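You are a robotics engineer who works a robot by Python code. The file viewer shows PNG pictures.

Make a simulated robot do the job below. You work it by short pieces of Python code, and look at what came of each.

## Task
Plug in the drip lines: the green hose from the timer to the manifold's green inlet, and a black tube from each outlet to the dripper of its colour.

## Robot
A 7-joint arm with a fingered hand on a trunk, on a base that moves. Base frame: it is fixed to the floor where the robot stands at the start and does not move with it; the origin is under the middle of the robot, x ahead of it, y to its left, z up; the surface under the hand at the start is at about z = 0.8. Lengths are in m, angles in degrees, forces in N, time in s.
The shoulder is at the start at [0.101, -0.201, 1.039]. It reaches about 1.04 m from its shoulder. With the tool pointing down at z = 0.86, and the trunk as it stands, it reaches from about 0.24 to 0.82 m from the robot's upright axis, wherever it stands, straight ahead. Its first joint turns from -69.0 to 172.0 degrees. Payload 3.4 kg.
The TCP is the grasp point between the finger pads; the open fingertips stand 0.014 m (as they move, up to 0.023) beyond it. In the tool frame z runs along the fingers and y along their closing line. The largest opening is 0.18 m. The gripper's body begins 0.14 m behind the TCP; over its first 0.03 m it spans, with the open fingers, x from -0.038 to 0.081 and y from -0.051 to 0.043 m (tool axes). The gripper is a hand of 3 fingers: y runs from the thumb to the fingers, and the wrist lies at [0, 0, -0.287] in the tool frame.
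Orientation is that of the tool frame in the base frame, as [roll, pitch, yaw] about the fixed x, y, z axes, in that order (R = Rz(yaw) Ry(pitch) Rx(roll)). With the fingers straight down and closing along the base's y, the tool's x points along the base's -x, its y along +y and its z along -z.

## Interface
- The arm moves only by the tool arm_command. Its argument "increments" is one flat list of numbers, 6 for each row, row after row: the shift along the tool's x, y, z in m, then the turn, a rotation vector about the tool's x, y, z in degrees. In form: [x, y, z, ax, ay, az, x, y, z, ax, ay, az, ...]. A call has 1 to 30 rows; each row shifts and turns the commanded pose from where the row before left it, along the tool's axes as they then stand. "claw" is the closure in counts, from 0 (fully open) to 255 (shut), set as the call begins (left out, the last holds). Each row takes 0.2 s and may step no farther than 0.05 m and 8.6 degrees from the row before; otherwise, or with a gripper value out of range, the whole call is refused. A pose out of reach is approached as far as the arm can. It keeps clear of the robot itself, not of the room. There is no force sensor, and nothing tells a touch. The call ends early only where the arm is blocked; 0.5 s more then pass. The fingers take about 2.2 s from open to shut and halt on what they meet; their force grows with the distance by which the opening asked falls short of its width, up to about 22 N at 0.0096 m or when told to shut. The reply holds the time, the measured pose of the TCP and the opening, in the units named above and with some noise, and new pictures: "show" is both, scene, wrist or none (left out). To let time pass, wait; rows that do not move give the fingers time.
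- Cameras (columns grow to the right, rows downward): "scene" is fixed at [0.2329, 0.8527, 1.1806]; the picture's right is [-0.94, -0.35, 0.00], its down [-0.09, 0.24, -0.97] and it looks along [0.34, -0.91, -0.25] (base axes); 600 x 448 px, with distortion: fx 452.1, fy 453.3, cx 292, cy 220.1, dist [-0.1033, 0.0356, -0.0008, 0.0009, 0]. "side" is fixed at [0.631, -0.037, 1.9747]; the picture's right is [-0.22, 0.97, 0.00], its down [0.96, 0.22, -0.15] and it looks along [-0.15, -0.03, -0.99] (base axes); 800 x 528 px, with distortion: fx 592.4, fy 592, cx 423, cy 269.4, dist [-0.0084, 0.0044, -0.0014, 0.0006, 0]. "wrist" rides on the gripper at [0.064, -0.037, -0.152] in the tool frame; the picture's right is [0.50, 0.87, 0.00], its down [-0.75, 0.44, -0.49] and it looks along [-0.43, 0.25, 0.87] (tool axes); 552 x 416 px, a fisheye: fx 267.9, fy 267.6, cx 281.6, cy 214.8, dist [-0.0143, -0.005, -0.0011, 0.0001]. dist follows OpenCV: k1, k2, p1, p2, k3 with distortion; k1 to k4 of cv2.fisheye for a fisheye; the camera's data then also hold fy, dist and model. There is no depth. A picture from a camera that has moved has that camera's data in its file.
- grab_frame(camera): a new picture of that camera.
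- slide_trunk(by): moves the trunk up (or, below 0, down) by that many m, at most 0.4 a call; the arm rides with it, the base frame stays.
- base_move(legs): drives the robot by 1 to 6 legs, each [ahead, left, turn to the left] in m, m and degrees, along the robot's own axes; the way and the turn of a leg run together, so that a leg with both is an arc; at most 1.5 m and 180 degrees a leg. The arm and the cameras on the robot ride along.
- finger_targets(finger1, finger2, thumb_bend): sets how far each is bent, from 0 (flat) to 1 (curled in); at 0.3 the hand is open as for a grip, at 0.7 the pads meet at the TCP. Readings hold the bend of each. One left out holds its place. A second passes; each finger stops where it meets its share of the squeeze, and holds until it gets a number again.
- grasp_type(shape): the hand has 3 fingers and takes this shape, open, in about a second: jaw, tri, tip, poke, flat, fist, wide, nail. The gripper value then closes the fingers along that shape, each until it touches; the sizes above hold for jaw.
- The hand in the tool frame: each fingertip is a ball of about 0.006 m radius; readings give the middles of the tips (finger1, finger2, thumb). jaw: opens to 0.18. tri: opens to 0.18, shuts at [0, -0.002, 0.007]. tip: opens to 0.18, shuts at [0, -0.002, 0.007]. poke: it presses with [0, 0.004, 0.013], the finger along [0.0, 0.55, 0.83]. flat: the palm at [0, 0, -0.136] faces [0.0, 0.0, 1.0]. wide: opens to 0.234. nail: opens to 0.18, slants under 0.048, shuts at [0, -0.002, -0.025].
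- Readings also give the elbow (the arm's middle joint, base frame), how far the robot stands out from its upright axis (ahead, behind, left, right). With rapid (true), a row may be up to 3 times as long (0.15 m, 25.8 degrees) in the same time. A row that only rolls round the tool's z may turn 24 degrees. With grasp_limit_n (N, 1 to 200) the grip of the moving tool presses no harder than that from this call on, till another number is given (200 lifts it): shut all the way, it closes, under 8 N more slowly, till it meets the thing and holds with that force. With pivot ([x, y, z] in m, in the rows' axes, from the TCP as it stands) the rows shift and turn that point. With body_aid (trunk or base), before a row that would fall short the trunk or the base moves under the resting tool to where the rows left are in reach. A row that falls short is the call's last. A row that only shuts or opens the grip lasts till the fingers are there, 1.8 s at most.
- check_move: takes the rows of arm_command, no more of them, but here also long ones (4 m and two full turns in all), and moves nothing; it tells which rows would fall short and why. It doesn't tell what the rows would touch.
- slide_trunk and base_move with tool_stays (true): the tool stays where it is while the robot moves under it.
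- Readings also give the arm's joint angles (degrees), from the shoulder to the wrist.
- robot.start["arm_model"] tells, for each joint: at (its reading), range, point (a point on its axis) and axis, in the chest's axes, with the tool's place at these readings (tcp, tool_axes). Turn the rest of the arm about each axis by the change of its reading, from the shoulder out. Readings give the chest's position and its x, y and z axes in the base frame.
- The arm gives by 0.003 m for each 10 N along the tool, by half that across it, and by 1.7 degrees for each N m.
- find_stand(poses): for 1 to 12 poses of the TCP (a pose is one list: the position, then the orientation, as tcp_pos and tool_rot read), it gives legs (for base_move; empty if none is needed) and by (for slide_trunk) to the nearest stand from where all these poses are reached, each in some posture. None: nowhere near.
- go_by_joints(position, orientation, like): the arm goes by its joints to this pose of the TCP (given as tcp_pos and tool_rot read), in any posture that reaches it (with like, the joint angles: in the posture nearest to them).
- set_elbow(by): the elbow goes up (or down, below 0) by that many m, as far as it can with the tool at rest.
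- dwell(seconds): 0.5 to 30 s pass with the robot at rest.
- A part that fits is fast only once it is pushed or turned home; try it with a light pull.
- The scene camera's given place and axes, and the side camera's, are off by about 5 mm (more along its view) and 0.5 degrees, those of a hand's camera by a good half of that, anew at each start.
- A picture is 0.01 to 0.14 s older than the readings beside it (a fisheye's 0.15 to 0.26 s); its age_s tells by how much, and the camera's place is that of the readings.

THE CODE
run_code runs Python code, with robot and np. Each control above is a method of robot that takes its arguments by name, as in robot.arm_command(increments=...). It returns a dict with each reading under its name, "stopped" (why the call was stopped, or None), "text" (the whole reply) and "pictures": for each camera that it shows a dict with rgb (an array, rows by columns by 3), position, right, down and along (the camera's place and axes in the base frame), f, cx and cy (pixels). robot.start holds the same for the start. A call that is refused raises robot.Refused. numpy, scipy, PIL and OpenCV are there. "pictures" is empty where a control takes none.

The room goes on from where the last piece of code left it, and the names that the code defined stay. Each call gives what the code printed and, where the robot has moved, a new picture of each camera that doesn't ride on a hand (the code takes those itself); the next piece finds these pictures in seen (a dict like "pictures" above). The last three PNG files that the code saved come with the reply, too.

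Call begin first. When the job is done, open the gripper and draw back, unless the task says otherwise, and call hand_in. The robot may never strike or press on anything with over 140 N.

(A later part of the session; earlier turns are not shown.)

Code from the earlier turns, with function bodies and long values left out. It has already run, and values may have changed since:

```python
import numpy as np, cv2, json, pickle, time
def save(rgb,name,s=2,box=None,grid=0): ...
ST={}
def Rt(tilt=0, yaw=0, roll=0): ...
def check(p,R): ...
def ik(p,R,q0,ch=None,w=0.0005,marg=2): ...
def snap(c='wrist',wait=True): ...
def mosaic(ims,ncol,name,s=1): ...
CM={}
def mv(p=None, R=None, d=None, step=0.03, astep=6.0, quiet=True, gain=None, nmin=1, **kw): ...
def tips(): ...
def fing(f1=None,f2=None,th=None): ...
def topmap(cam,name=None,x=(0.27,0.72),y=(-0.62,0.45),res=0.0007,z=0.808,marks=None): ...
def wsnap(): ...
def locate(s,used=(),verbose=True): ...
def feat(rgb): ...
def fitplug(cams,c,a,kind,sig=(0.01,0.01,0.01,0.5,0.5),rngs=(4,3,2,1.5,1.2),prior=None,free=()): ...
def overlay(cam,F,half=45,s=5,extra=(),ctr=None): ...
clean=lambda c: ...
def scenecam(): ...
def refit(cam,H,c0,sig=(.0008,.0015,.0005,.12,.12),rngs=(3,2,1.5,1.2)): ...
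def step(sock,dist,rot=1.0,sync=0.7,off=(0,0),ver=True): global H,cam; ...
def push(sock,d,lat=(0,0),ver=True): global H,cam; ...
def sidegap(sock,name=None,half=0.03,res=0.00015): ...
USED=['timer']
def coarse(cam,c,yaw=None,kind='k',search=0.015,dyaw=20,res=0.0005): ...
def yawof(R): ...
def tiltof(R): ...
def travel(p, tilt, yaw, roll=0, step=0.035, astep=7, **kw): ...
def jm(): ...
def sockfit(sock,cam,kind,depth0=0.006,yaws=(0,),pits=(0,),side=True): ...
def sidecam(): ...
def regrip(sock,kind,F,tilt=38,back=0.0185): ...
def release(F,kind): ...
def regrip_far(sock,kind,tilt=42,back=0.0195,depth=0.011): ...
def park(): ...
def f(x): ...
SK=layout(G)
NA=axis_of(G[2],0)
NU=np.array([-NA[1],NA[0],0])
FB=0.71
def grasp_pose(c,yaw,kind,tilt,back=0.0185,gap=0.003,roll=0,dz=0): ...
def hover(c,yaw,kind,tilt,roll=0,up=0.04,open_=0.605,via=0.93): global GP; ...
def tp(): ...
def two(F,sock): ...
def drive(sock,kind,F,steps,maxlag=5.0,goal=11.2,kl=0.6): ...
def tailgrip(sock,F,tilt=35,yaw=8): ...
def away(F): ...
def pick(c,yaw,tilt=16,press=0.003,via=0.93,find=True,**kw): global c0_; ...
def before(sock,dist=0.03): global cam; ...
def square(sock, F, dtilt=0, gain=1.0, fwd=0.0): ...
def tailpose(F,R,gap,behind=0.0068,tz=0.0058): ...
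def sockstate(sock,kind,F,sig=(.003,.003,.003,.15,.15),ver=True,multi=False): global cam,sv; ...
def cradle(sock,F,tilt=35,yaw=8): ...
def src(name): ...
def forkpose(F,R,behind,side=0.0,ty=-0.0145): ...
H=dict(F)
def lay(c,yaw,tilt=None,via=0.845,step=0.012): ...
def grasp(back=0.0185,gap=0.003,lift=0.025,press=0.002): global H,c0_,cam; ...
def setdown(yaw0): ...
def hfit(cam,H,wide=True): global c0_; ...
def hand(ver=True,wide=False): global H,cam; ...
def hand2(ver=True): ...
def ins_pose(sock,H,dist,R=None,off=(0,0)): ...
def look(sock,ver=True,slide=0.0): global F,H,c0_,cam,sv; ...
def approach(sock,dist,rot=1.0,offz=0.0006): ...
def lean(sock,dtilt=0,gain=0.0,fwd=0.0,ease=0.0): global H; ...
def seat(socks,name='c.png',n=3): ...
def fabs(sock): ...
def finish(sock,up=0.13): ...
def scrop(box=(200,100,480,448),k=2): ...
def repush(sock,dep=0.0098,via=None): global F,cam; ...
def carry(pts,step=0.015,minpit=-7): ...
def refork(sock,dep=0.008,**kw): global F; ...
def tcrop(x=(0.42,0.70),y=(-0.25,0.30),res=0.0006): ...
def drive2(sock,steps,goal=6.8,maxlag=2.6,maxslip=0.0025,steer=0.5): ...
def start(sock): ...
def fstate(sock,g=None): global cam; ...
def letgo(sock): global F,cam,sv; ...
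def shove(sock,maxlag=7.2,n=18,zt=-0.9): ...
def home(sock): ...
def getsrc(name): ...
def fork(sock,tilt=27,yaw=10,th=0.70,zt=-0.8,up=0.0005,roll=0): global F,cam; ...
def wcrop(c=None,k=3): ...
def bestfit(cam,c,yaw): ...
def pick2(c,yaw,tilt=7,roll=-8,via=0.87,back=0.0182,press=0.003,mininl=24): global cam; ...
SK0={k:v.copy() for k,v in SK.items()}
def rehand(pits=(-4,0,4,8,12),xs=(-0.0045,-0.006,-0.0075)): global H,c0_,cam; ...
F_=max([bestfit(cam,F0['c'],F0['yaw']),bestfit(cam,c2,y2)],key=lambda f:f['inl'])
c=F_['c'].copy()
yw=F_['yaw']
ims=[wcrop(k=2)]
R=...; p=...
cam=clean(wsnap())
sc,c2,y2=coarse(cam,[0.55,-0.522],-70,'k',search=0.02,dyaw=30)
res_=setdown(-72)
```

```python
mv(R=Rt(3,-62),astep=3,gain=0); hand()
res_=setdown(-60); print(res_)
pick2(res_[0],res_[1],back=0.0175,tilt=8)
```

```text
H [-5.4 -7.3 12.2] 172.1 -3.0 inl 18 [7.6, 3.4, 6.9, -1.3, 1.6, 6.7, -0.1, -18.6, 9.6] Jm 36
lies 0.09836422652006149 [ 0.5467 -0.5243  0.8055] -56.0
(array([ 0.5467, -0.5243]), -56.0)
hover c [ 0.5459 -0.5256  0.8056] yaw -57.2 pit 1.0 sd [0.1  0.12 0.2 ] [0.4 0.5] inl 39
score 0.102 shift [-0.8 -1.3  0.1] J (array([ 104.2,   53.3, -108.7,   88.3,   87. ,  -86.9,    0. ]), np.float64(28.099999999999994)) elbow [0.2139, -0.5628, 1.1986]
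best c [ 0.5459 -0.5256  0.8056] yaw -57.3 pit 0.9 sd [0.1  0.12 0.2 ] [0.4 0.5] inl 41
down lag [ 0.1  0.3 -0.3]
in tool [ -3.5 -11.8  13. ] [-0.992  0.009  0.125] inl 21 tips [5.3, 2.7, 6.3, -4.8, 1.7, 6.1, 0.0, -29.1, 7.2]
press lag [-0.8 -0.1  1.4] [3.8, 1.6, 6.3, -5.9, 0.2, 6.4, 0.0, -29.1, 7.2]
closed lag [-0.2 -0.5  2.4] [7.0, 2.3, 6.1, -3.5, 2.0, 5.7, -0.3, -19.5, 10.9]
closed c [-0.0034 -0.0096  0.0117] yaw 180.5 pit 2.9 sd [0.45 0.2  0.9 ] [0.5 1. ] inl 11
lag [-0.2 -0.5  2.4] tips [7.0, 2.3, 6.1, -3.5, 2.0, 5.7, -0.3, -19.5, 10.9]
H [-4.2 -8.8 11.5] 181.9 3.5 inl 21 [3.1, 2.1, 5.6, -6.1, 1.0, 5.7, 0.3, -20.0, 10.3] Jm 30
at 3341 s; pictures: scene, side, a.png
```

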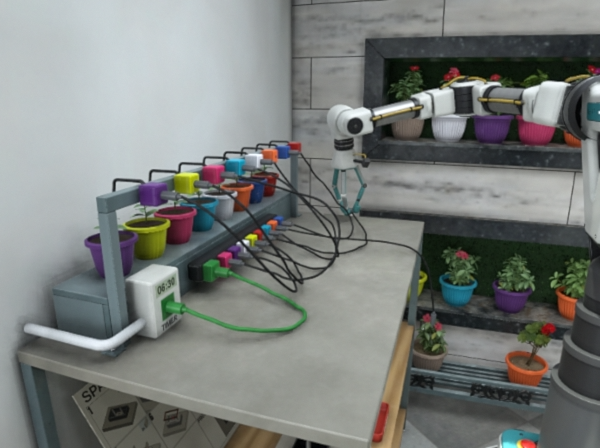

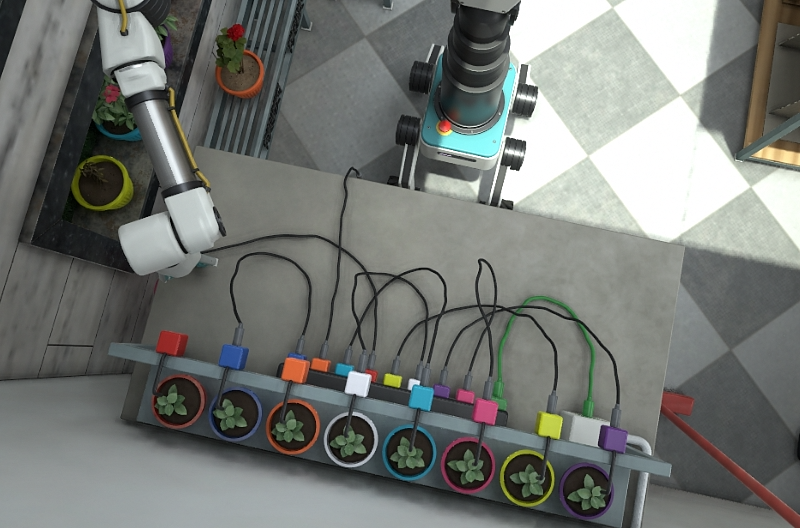

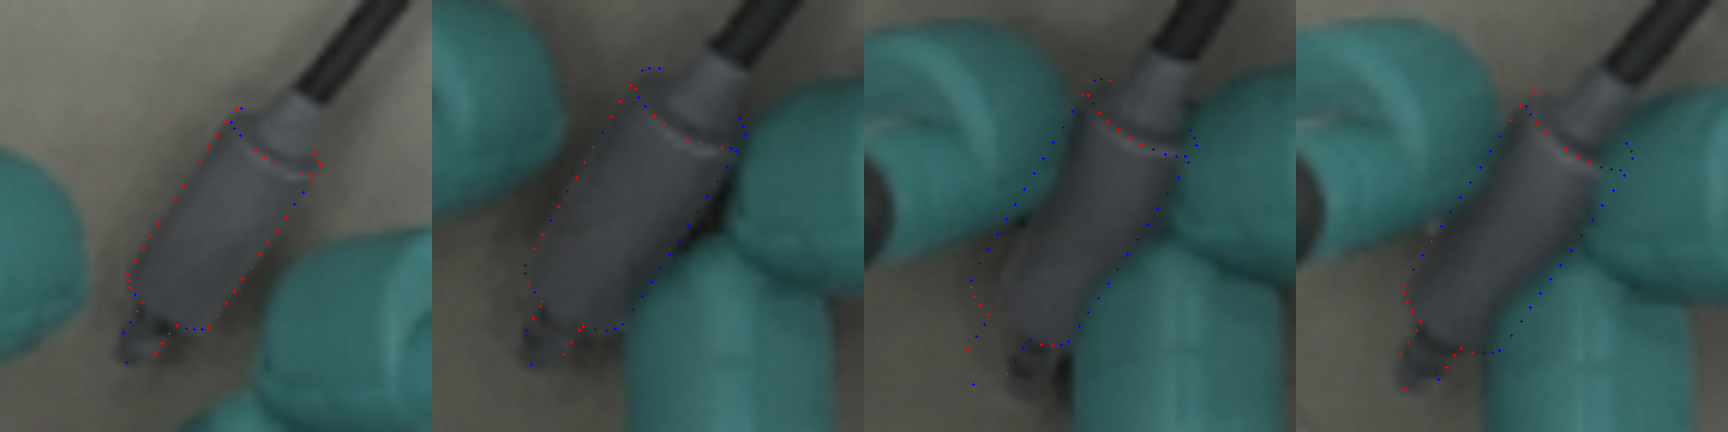

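```python
ims=[]
for p,t,yw in (([0.50,-0.515,0.89],9,-62),([0.485,-0.47,0.98],11,-50),([0.53,-0.435,1.05],9,-26),([0.595,-0.422,1.058],5,-4)):
    travel(p,t,yw,step=0.010); hand(); ims.append(scrop((230,110,440,290),2))
mosaic(ims,4,'a.png'); topmap(sidecam(),'b.png',y=(-0.62,0.1),res=0.0006)
```

```text
H [-4.3 -8.9 11.6] 182.4 2.4 inl 24 [3.1, 2.1, 5.6, -6.1, 1.0, 5.7, 0.3, -20.0, 10.3] Jm 28
H [-4.5 -8.9 11.6] 182.9 1.2 inl 25 [3.6, 1.7, 5.9, -6.1, 1.0, 5.7, 0.3, -20.0, 10.3] Jm 21
H [-4.6 -8.9 11.8] 183.3 -0.8 inl 22 [3.6, 1.7, 5.9, -6.1, 1.0, 5.7, 0.3, -20.0, 10.3] Jm 18
H [-4.6 -8.8 11.4] 183.4 -0.8 inl 21 [2.9, 2.7, 5.9, -6.1, 1.0, 5.7, 0.3, -20.0, 10.3] Jm 18
at 3356 s; pictures: scene, side, a.png, b.png
```

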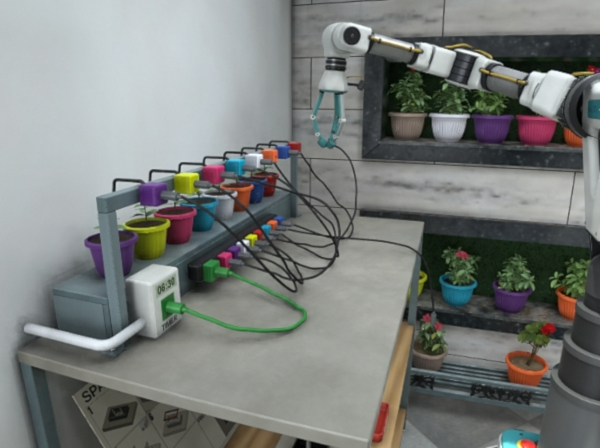

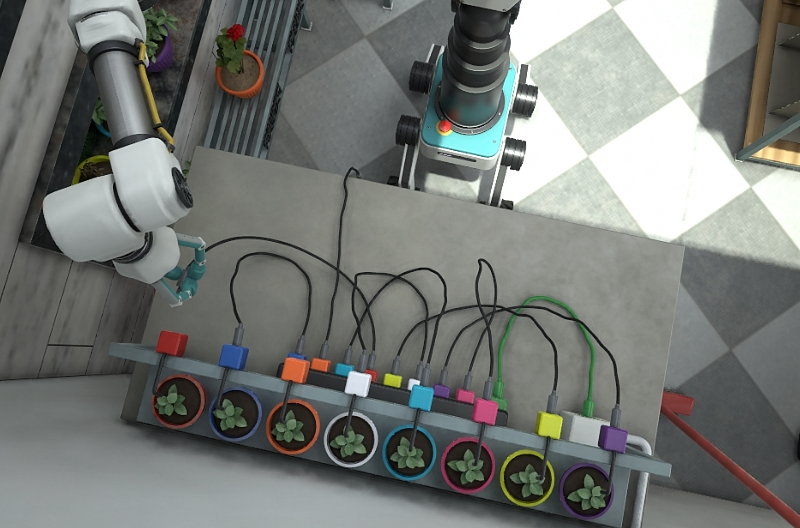

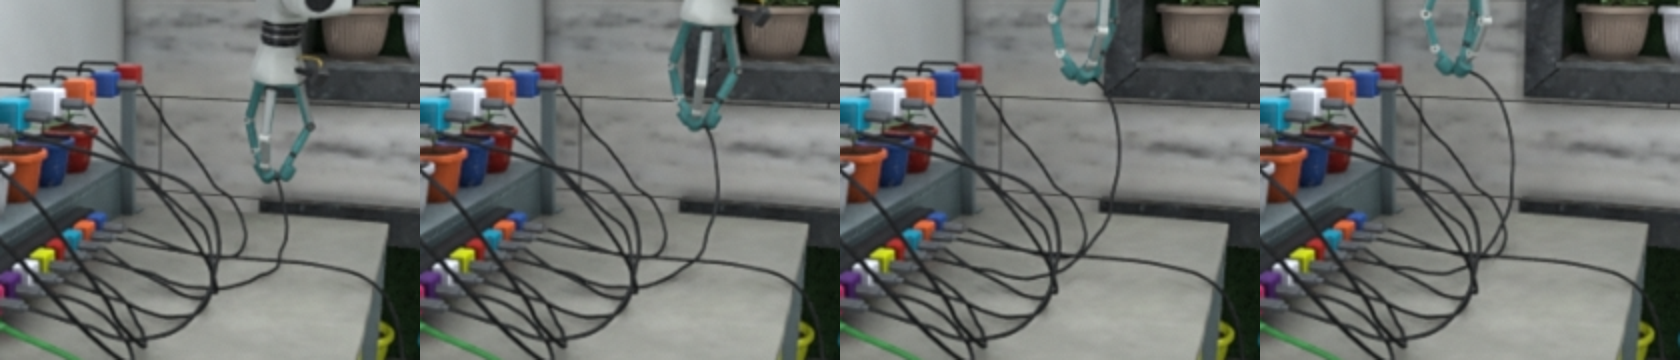

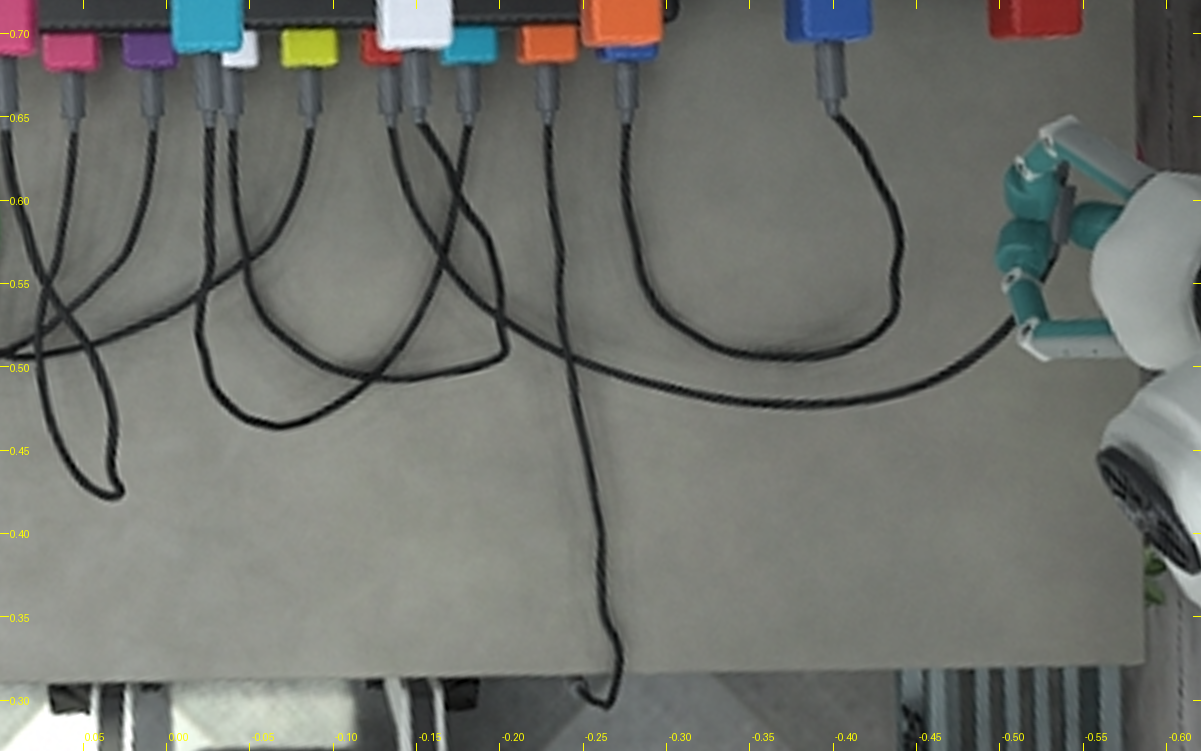

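```python
def start2(sock):
    global cam
    before(sock)
    for dist in (0.02,0.014,0.010):
        p,R=ins_pose(sock,H,dist,None if dist>0.015 else CM['R'],(0,0.0006)); mv(p,R,step=0.004,astep=1.5,gain=0,nmin=2)
        hand(ver=False); cam=locate(snap(),USED,verbose=False); e=cam['tp2']-CM['p']
        print(dist,(e*1000).round(1),'n',cam['n'],(H['c']*1000).round(1),'%.1f %.1f inl %.0f'%(H['yaw']%360,H['pit'],H['inl']))
        if cam['n']>0: CM['p']=CM['p']+e*0.8
    p,R=ins_pose(sock,H,0.002,CM['R'],(0,0.0006)); print(((p-CM['p'])*1000).round(1))
    mv(p,R,step=0.003,nmin=2,gain=0); i0=look(sock)
    i2=drive2(sock,[0.003,0.002,0.002,0.002,0.0015,0.0015,0.0015,0.0015],goal=7.0)
    mosaic([i0]+i2,5,'a.png'); print(tp())
MINT=2; sock='d_red'
start2(sock)
```

```text
H [-4.4 -8.  11. ] 187.4 1.1 inl 18 [2.9, 2.7, 5.9, -6.1, 1.0, 5.7, 0.3, -20.0, 10.3] Jm 18
H [-4.5 -8.8 11.8] 183.5 -0.1 inl 23 [2.9, 2.7, 5.9, -6.1, 1.0, 5.7, 0.3, -20.0, 10.3] Jm 16
before (array([-29.2555,   0.1671,  -0.5011]), array([3.7499, 1.9015])) 1
0.02 [-0.  -0.  -0.6] n 1 [-4.2 -8.1 10.8] 186.9 0.4 inl 18
0.014 [-0.  -0.3  0.9] n 1 [-4.2 -8.5 10.7] 185.6 -0.3 inl 21
0.01 [ 0.4 -0.1  0.2] n 1 [-3.8 -8.4 10.2] 186.1 1.1 inl 19
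[ 8.1  0.3 -0. ]
H [-4.1 -9.  10.4] 183.6 -0.1 inl 19 tip [-1.9  0.5  1.4] ang [-0.1  2.3] lag [-0.2 -0.   0.4] n 0 tilt 2
H [-3.7 -8.5  9.6] 185.3 0.0 inl 19 tip [-0.   1.1  1.1] ang [-1.8  2. ] lag [-1.   0.8 -0.5] n 0 tilt 2
H [-3.5 -9.3 10.1] 184.0 -1.3 inl 19 tip [1.8 0.  0.7] ang [-0.6  3.4] lag [-0.9  0.  -1. ] n 0 tilt 2
H [-3.3 -9.5 10.2] 183.2 -1.6 inl 19 tip [2.8 0.1 2.2] ang [0.1 3.7] lag [-1.7 -0.1  0.5] n 0 tilt 2
H [-3.2 -9.3 10.6] 182.5 -0.9 inl 17 tip [ 4.9 -0.3  1.3] ang [0.8 2.9] lag [-1.6 -0.8 -0.1] n 0 tilt 2
H [-3.1 -9.5 10.6] 182.9 -1.5 inl 17 tip [ 6.1 -0.1  2.7] ang [0.3 3.3] lag [-1.8 -0.1  1. ] n 0 tilt 2
H [-2.6 -9.4 10.8] 181.5 0.2 inl 16 tip [ 5.7 -0.4  1.3] ang [1.7 1.6] lag [-3.2 -1.2  0.3] n 0 tilt 2
[4.6, 0.7, 6.4, -5.1, 1.0, 5.8, 0.3, -20.0, 10.3]
at 3377 s; pictures: scene, side, a.png
```

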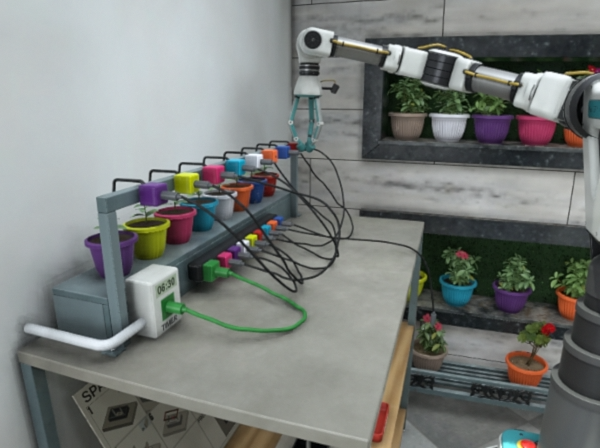

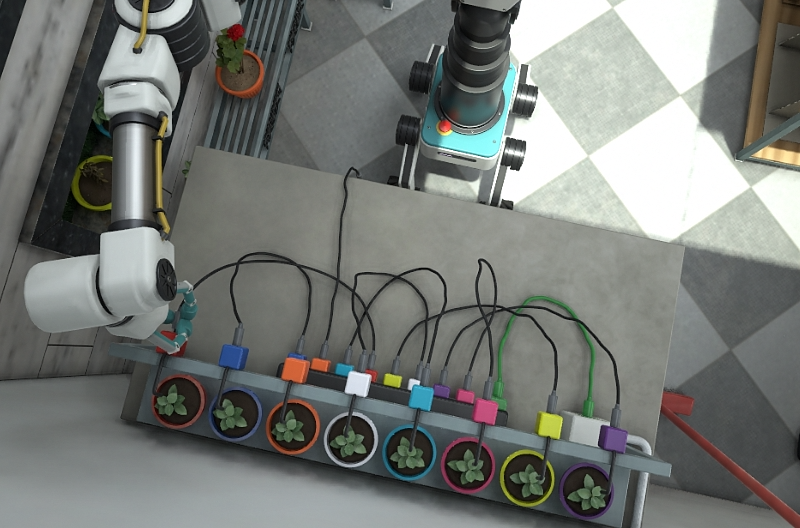

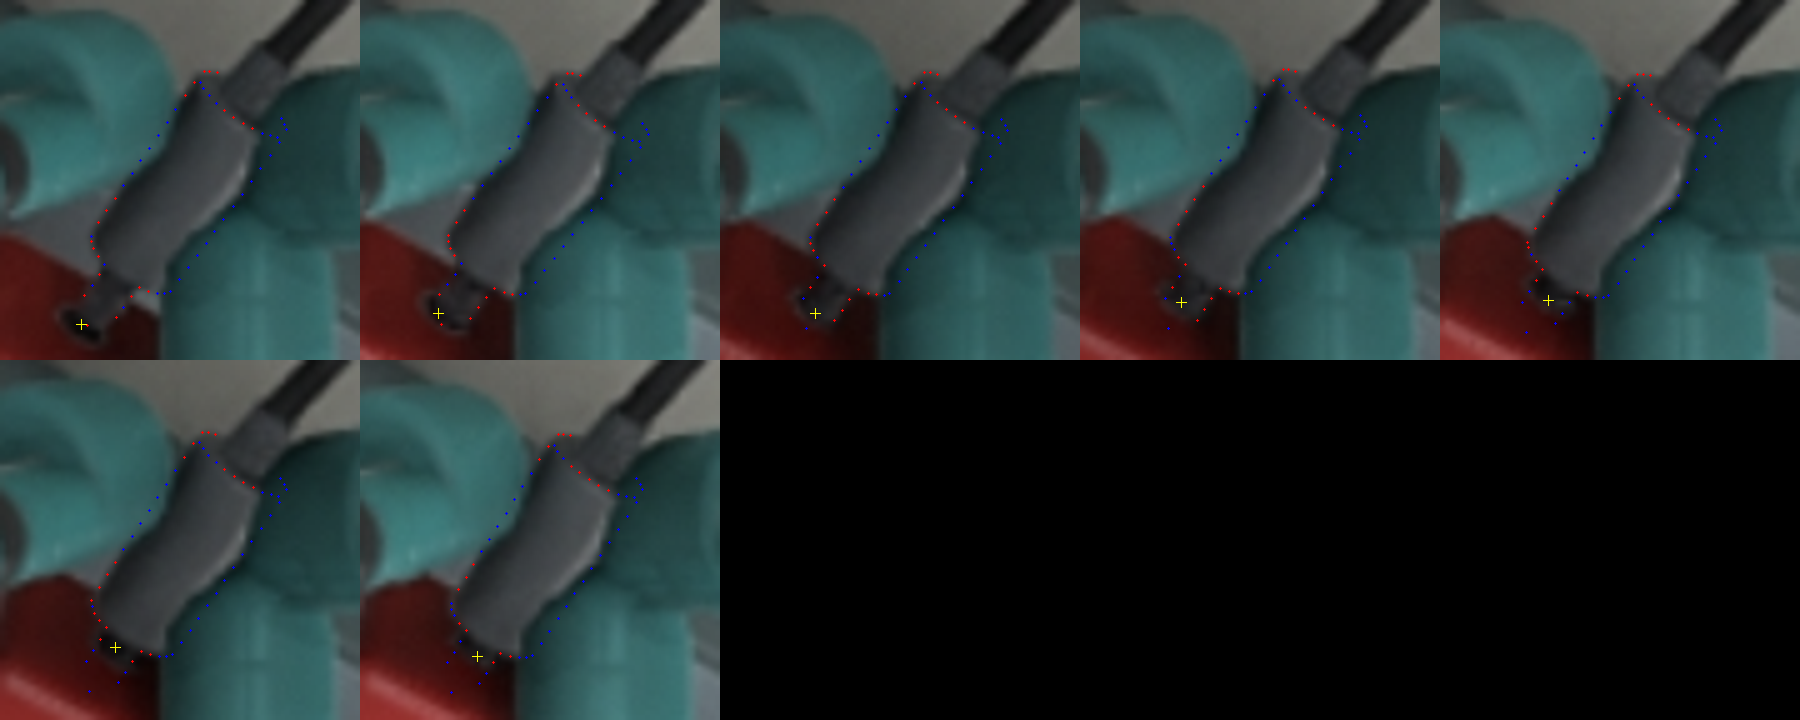

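```python
mv(d=NA*0.0013,nmin=2,gain=0); ims=[look(sock,slide=0.001)]
mosaic(ims,3,'a.png')
i0=letgo(sock); ims=fork(sock); mosaic([i0]+ims,3,'c.png',0.8)
```

```text
H [-1.7 -9.2 11.1] 181.4 0.1 inl 15 tip [6.2 0.6 1.6] ang [1.8 1.7] lag [-3.  -0.2  0.8] n 0 tilt 2
tip [7.2 1.2 0.1] ang [1.  4.4] inl 37 lag [-0.9  1.3 -0.4] n 1 fing [[-41, 19, -4], [-25, 14, 3], [-23, -15, -1]]
fork middle [-43.1   2.4  -2.8] half 6.4 lag [-0.7 -1.2  0.9]
fork middle [-42.1   1.9  -1.4] half 6.4 lag [-0.8 -0.   0.7]
at 3396 s; pictures: scene, side, a.png, c.png
```

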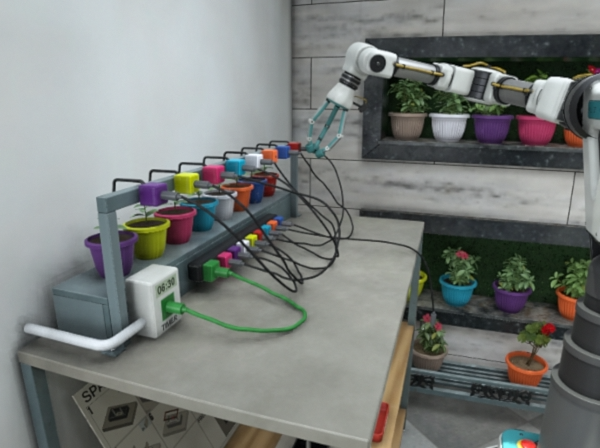

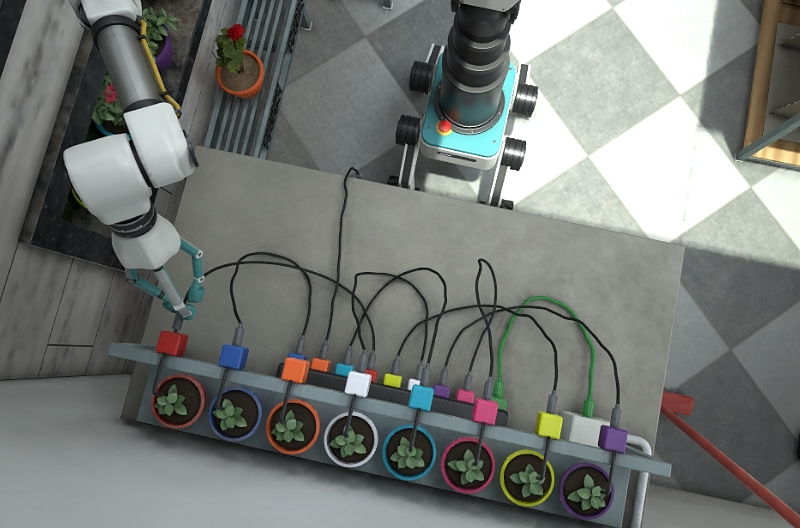

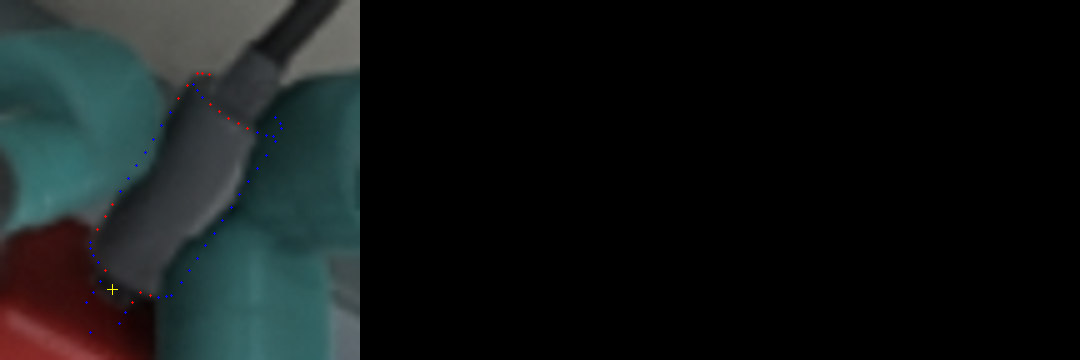

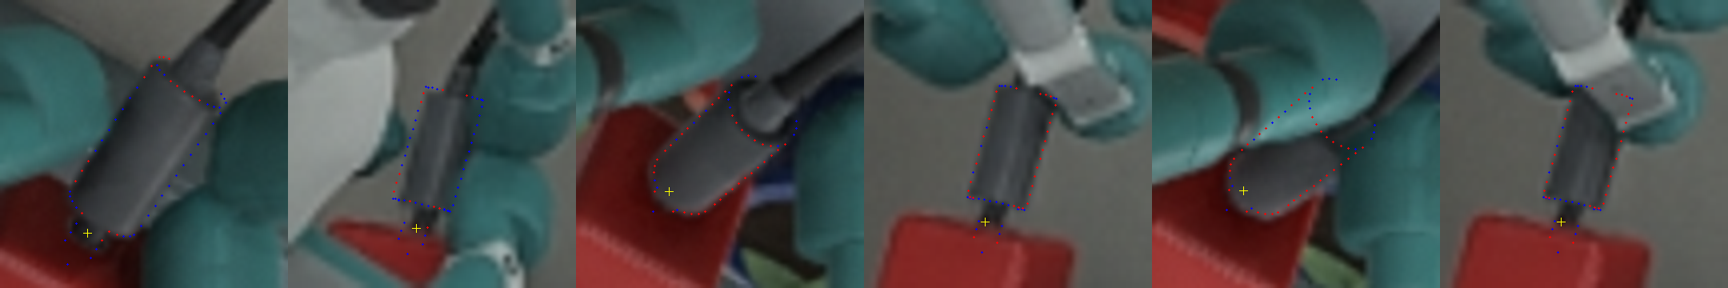

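```python
SK[sock]=SK0[sock]+NU*0.0007
shove(sock)
SK[sock]=SK0[sock].copy()
```

```text
fork [-42.    0.6  -1.2] half 6.4 front -42.1 thumb -41.8 lag [-1.7  0.7  0.5] n 1
fork [-41.1  -1.9  -0.6] half 5.9 front -42.1 thumb -40.0 lag [-2.7 -0.   0.7] n 0
fork [-38.6  -0.1  -1.6] half 5.4 front -38.7 thumb -38.5 lag [-2.  -0.8 -0.2] n 0
fork [-38.9   0.1  -0.7] half 5.4 front -39.0 thumb -38.8 lag [-4.4 -0.6  0.4] n 0
fork [-37.5  -0.6  -1.8] half 5.9 front -38.6 thumb -36.3 lag [-4.8 -0.8  0.1] n 0
fork [-37.9  -0.5  -2. ] half 5.8 front -39.7 thumb -36.1 lag [-6.5 -0.9 -0.3] n 0
fork [-36.1  -0.3  -2.1] half 5.1 front -37.5 thumb -34.7 lag [-6.2 -0.4 -0.9] n 0
fork [-34.3   0.   -1.9] half 5.1 front -35.7 thumb -32.9 lag [-5.8 -0.2 -1.2] n 0
fork [-32.4   0.8  -1.3] half 5.9 front -33.4 thumb -31.3 lag [-5.7 -0.1 -1. ] n 0
fork [-32.    0.1  -1. ] half 5.9 front -33.1 thumb -30.9 lag [-6.8 -0.5 -0.8] n 0
at 3409 s; pictures: scene, side, b.png, a.png
```

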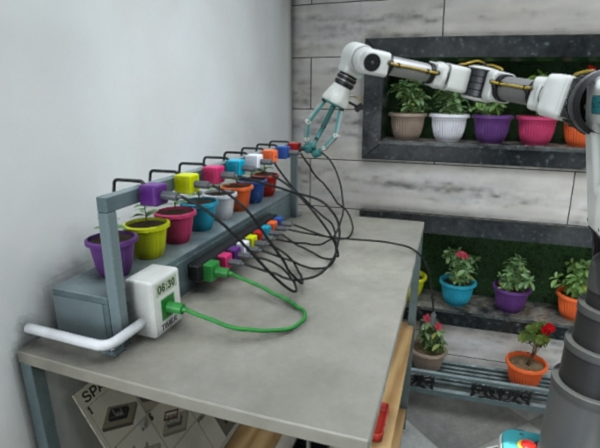

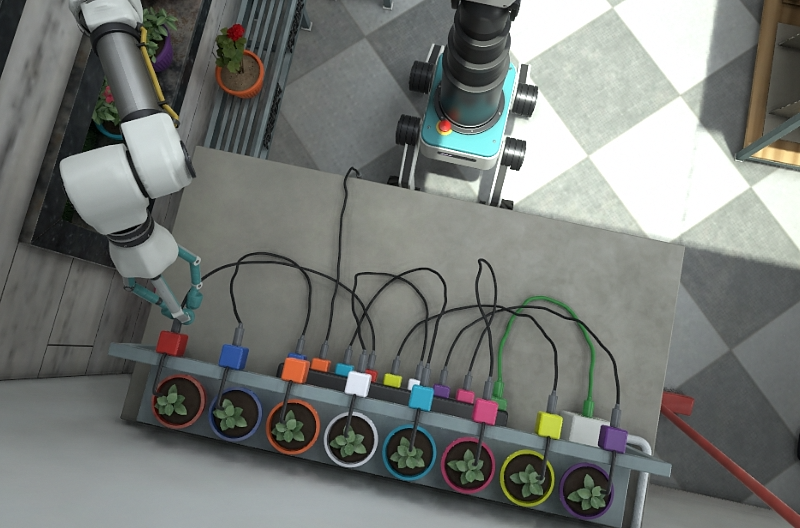

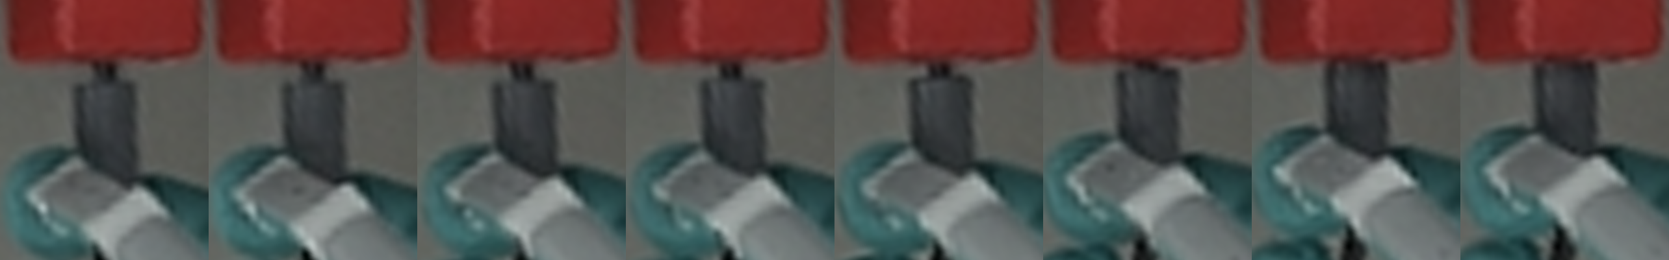

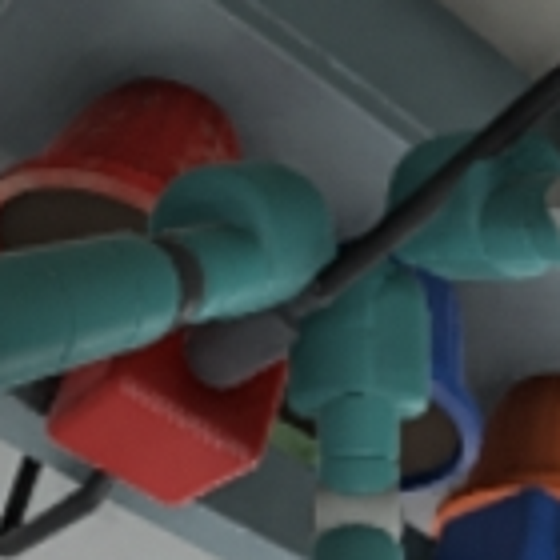

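```python
lag=(locate(snap(),USED+[sock],verbose=False)['tp2']-CM['p'])
mv(d=lag*[1,0.7,0.7]-NA*0.002,nmin=4,gain=0); fing(th=0.595); mv(d=CM['R']@[0,0.009,0],nmin=3,gain=0); ims=[wcrop(k=2)]
mv(d=[-0.002,0.002,0.02],step=0.005,gain=0); ims.append(wcrop(k=2)); mv(d=[-0.015,0,0.03],step=0.01,gain=0); ims.append(wcrop(k=2))
USED.append(sock); mosaic(ims,3,'a.png')
travel([0.52,-0.46,1.14],12,0); travel([0.38,-0.50,1.08],5,0)
seat(['d_red','m_red','d_blue','m_blue','m_orange'],'c.png',3); topmap(sidecam(),'b.png',y=(-0.62,0.1),res=0.0005)
```

```text
d_red tail end 35.7 (contrast 48)
m_red tail end 36.0 (contrast 55)
d_blue tail end 35.1 (contrast 43)
m_blue tail end 36.1 (contrast 50)
m_orange tail end 36.0 (contrast 52)
at 3423 s; pictures: scene, side, a.png, c.png, b.png
```

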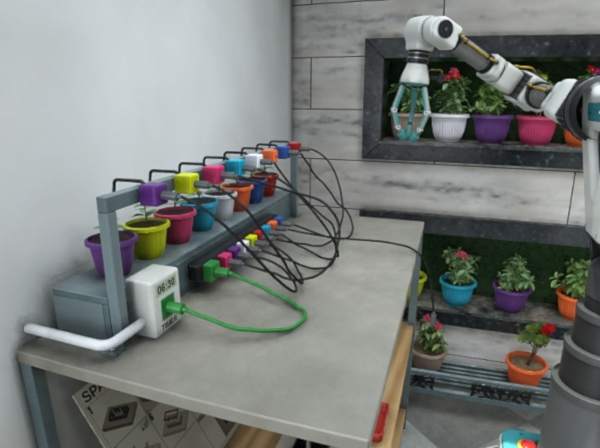

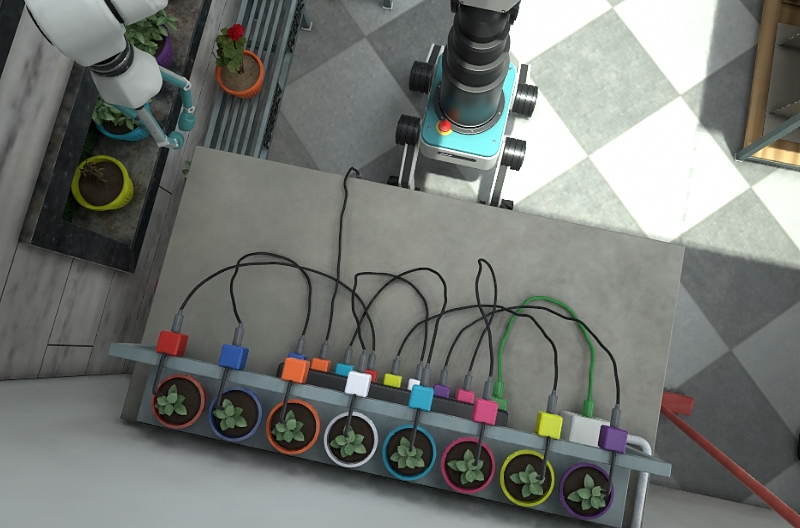

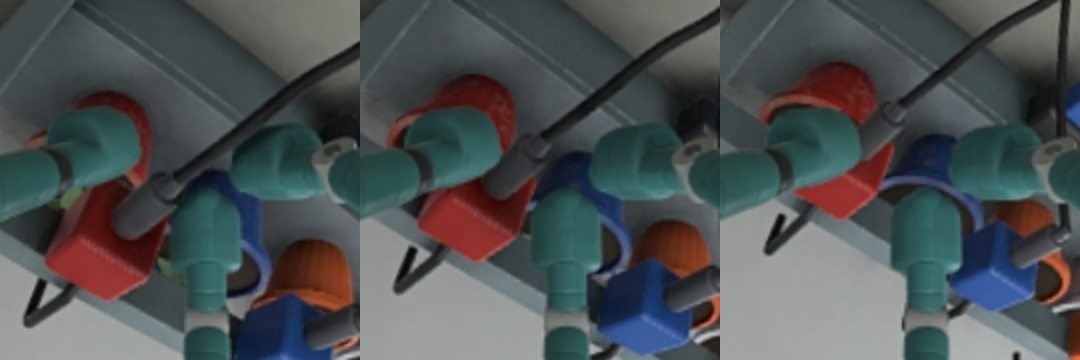

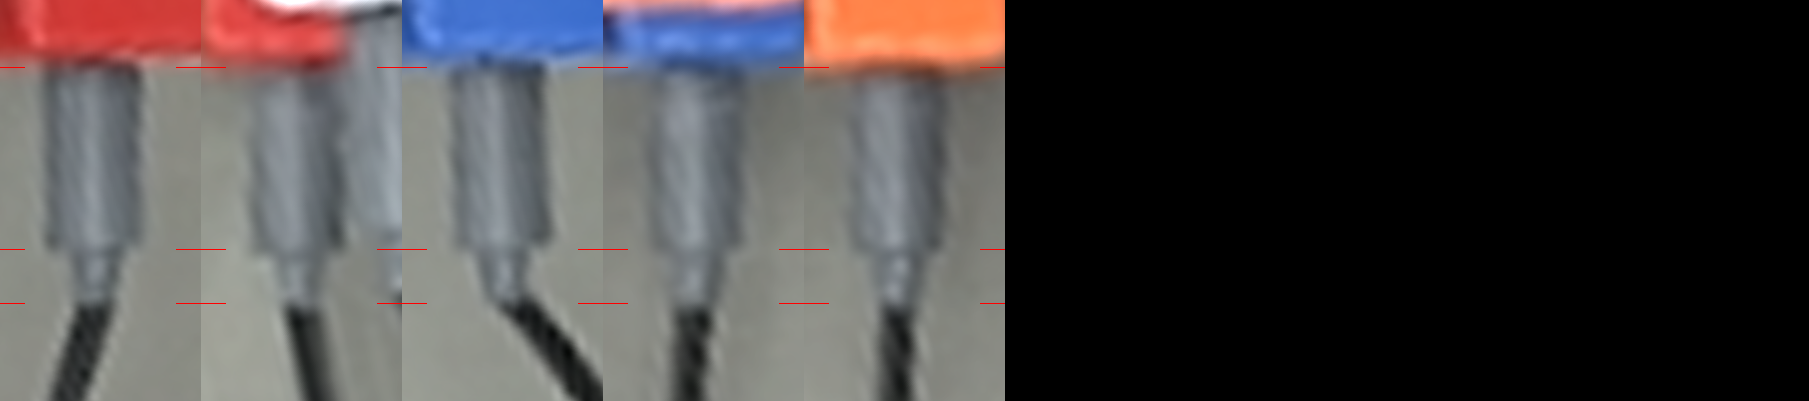

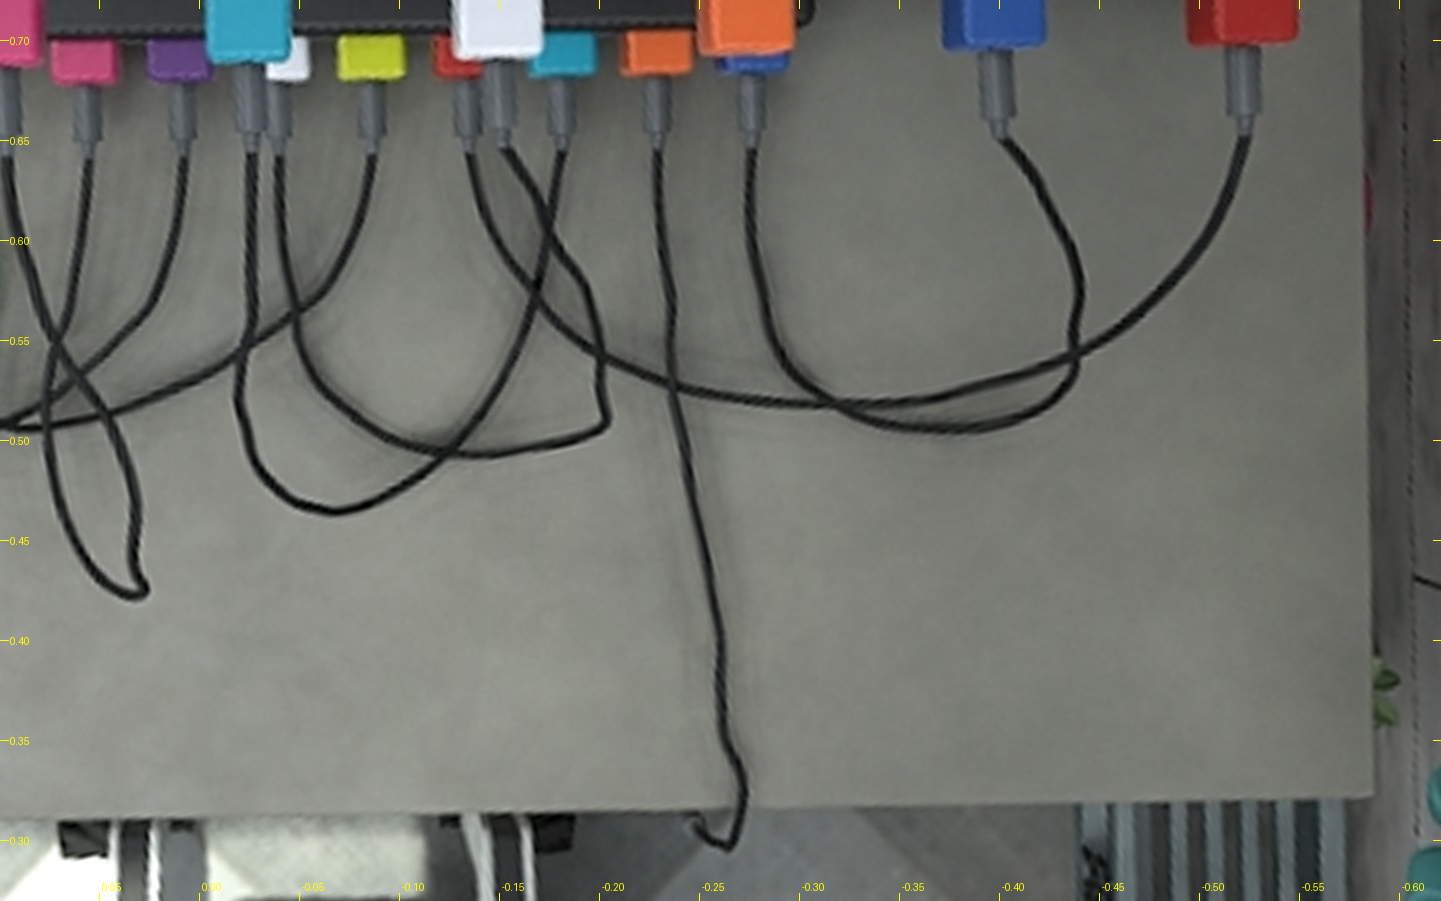

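```python
for p,t,yw in (([0.338,-0.255,0.817],0,5),([0.338,-0.255,0.817],-6,5),([0.35,-0.265,0.88],0,5),([0.37,-0.27,0.94],0,8),([0.425,-0.285,1.025],0,20),([0.38,-0.30,0.83],0,80)):
    print(p,t,yw,check(p,Rt(t,yw))[:260].replace('\n',' '))
    try:
        r=ik(np.array(p),Rt(t,yw),np.array(ST['r']['joint angles'])); print('   ',r)
    except Exception as e: print(e)
```

```text
[0.338, -0.255, 0.817] 0 5 every row is in reach fingertips at the last pose, as now bent (base frame): [[0.324, -0.249, 0.809], [0.34, -0.254, 0.81], [0.34, -0.287, 0.809]]
    (array([ 89.9022,  58.833 , -97.0131, 138.9972,  79.4215, -84.7182, -14.241 ]), np.float64(0.0001735832455412441))
[0.338, -0.255, 0.817] -6 5 every row is in reach fingertips at the last pose, as now bent (base frame): [[0.323, -0.249, 0.81], [0.339, -0.254, 0.809], [0.339, -0.287, 0.809]]
    (array([ 93.3674,  56.0475, -98.9692, 133.8151,  87.6811, -85.1025, -17.328 ]), np.float64(0.00011820204990580015))
[0.35, -0.265, 0.88] 0 5 every row is in reach fingertips at the last pose, as now bent (base frame): [[0.336, -0.259, 0.872], [0.352, -0.264, 0.873], [0.352, -0.296, 0.872]]
    (array([101.8126,  59.7064, -97.6061, 138.0666,  90.7856, -86.4377, -16.9674]), np.float64(0.0001625928828859214))
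[0.37, -0.27, 0.94] 0 8 every row is in reach fingertips at the last pose, as now bent (base frame): [[0.356, -0.264, 0.932], [0.373, -0.269, 0.933], [0.374, -0.301, 0.932]]
    (array([111.6956,  58.3196, -97.7549, 133.5928, 100.544 , -88.8479, -23.5175]), np.float64(0.0001122531055389497))
[0.425, -0.285, 1.025] 0 20 every row is in reach fingertips at the last pose, as now bent (base frame): [[0.41, -0.282, 1.016], [0.428, -0.284, 1.017], [0.436, -0.315, 1.016]]
    (array([121.7905,  53.4918, -98.4672, 119.3915, 109.9513, -93.8633, -44.7106]), np.float64(4.351897575103662e-05))
[0.38, -0.3, 0.83] 0 80 every row is in reach fingertips at the last pose, as now bent (base frame): [[0.369, -0.312, 0.822], [0.379, -0.298, 0.823], [0.41, -0.306, 0.821]]
    (array([ 91.772 ,  61.9501, -95.3938, 131.9262,  83.0833, -84.9948, -99.7122]), np.float64(9.726655469791595e-05))
at 3423 s; pictures: scene, side
```

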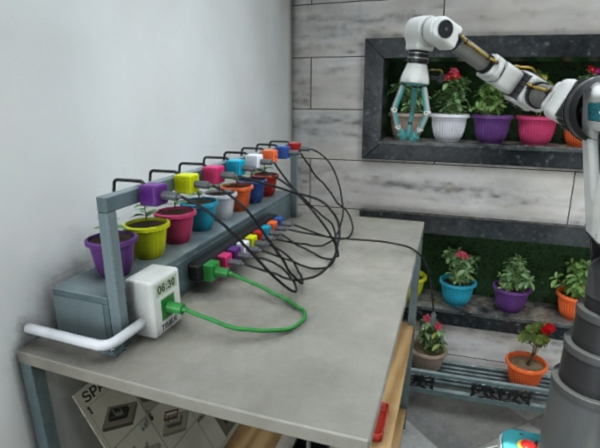

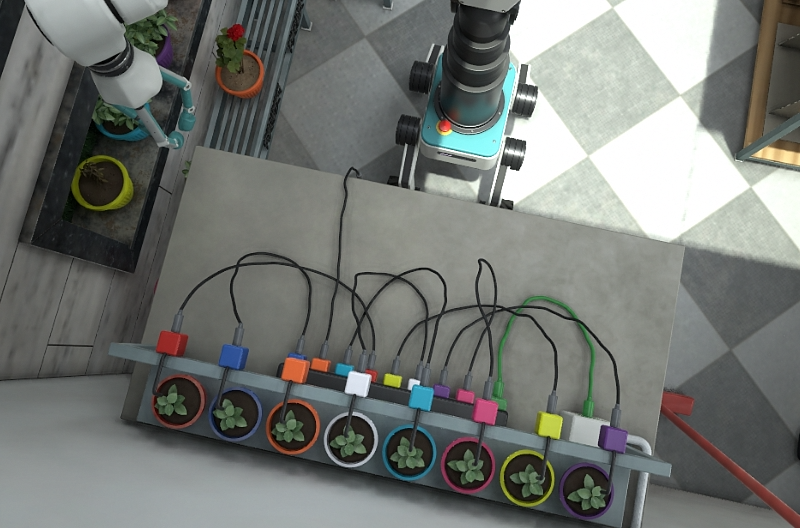

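```python
fing(FB,FB,0.595)
travel([0.37,-0.33,0.98],0,0); travel([0.352,-0.25,0.92],-3,6)
mv([0.35,-0.249,0.862],step=0.015)
cam=wsnap(); save(cam['rgb'],'c.png',1.5); save(scrop((330,190,460,300),6),'a.png',1); print(tp(),jm())
```

```text
[4.5, 2.9, 5.9, -5.4, 1.1, 6.6, 0.3, -30.8, 7.6] (array([ 99.1,  56.2, -97.7, 136.3,  90.9, -86.6, -16.1]), np.float64(7.699999999999989))
at 3429 s; pictures: scene, side, c.png, a.png
```

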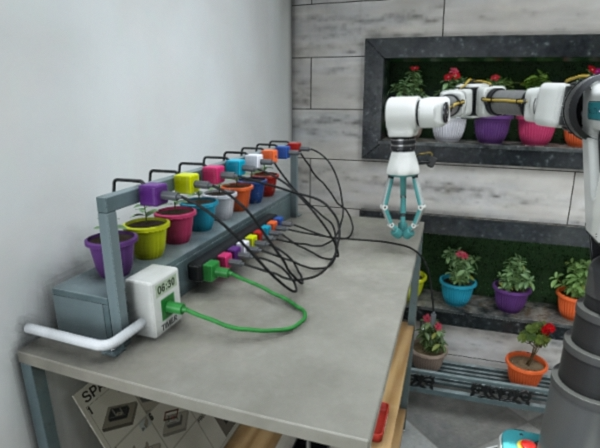

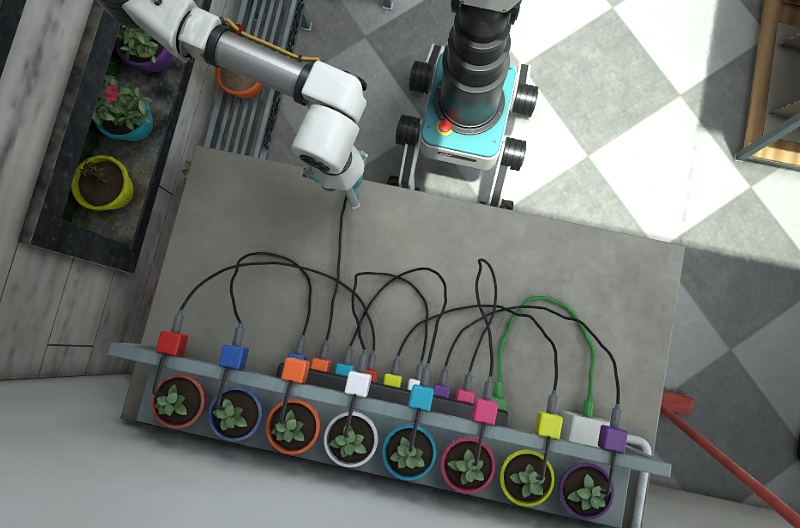

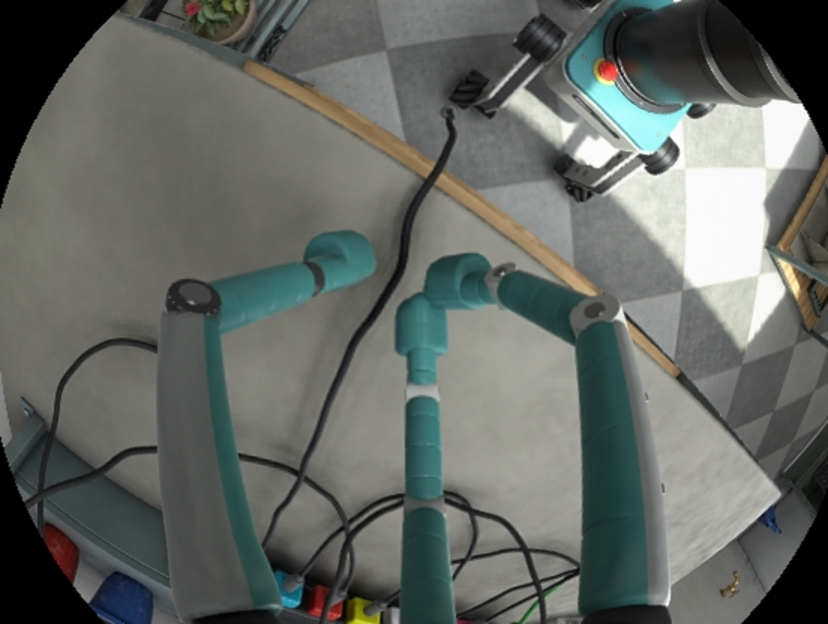

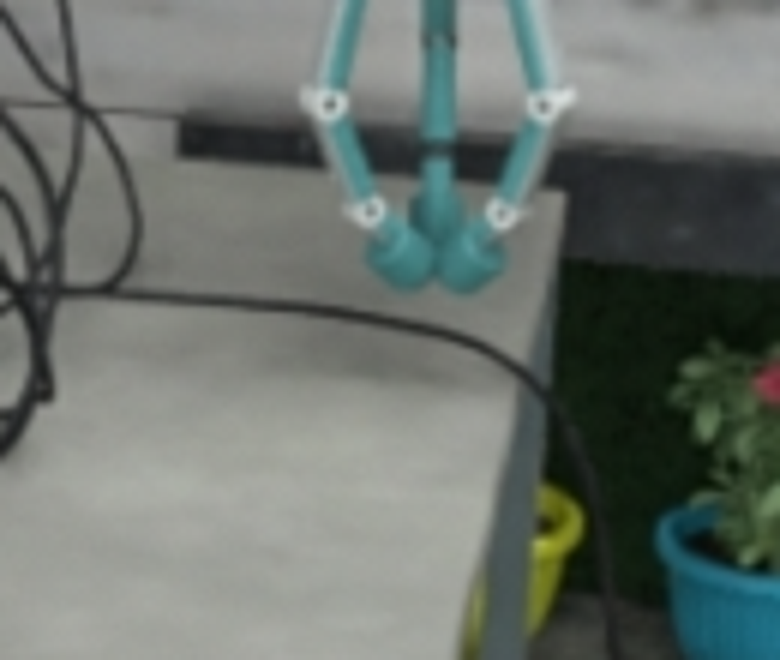

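```python
import inspect
print(tp(), tips().round(4))
w=wcrop(); print(type(w))
topmap(sidecam(),'b.png')
```

```text
[4.5, 2.9, 5.9, -5.4, 1.1, 6.6, 0.3, -30.8, 7.6] [[ 0.0045  0.0029  0.0059]
 [-0.0054  0.0011  0.0066]
 [ 0.0003 -0.0308  0.0076]]
<class 'numpy.ndarray'>
at 3430 s; pictures: scene, side, b.png
```

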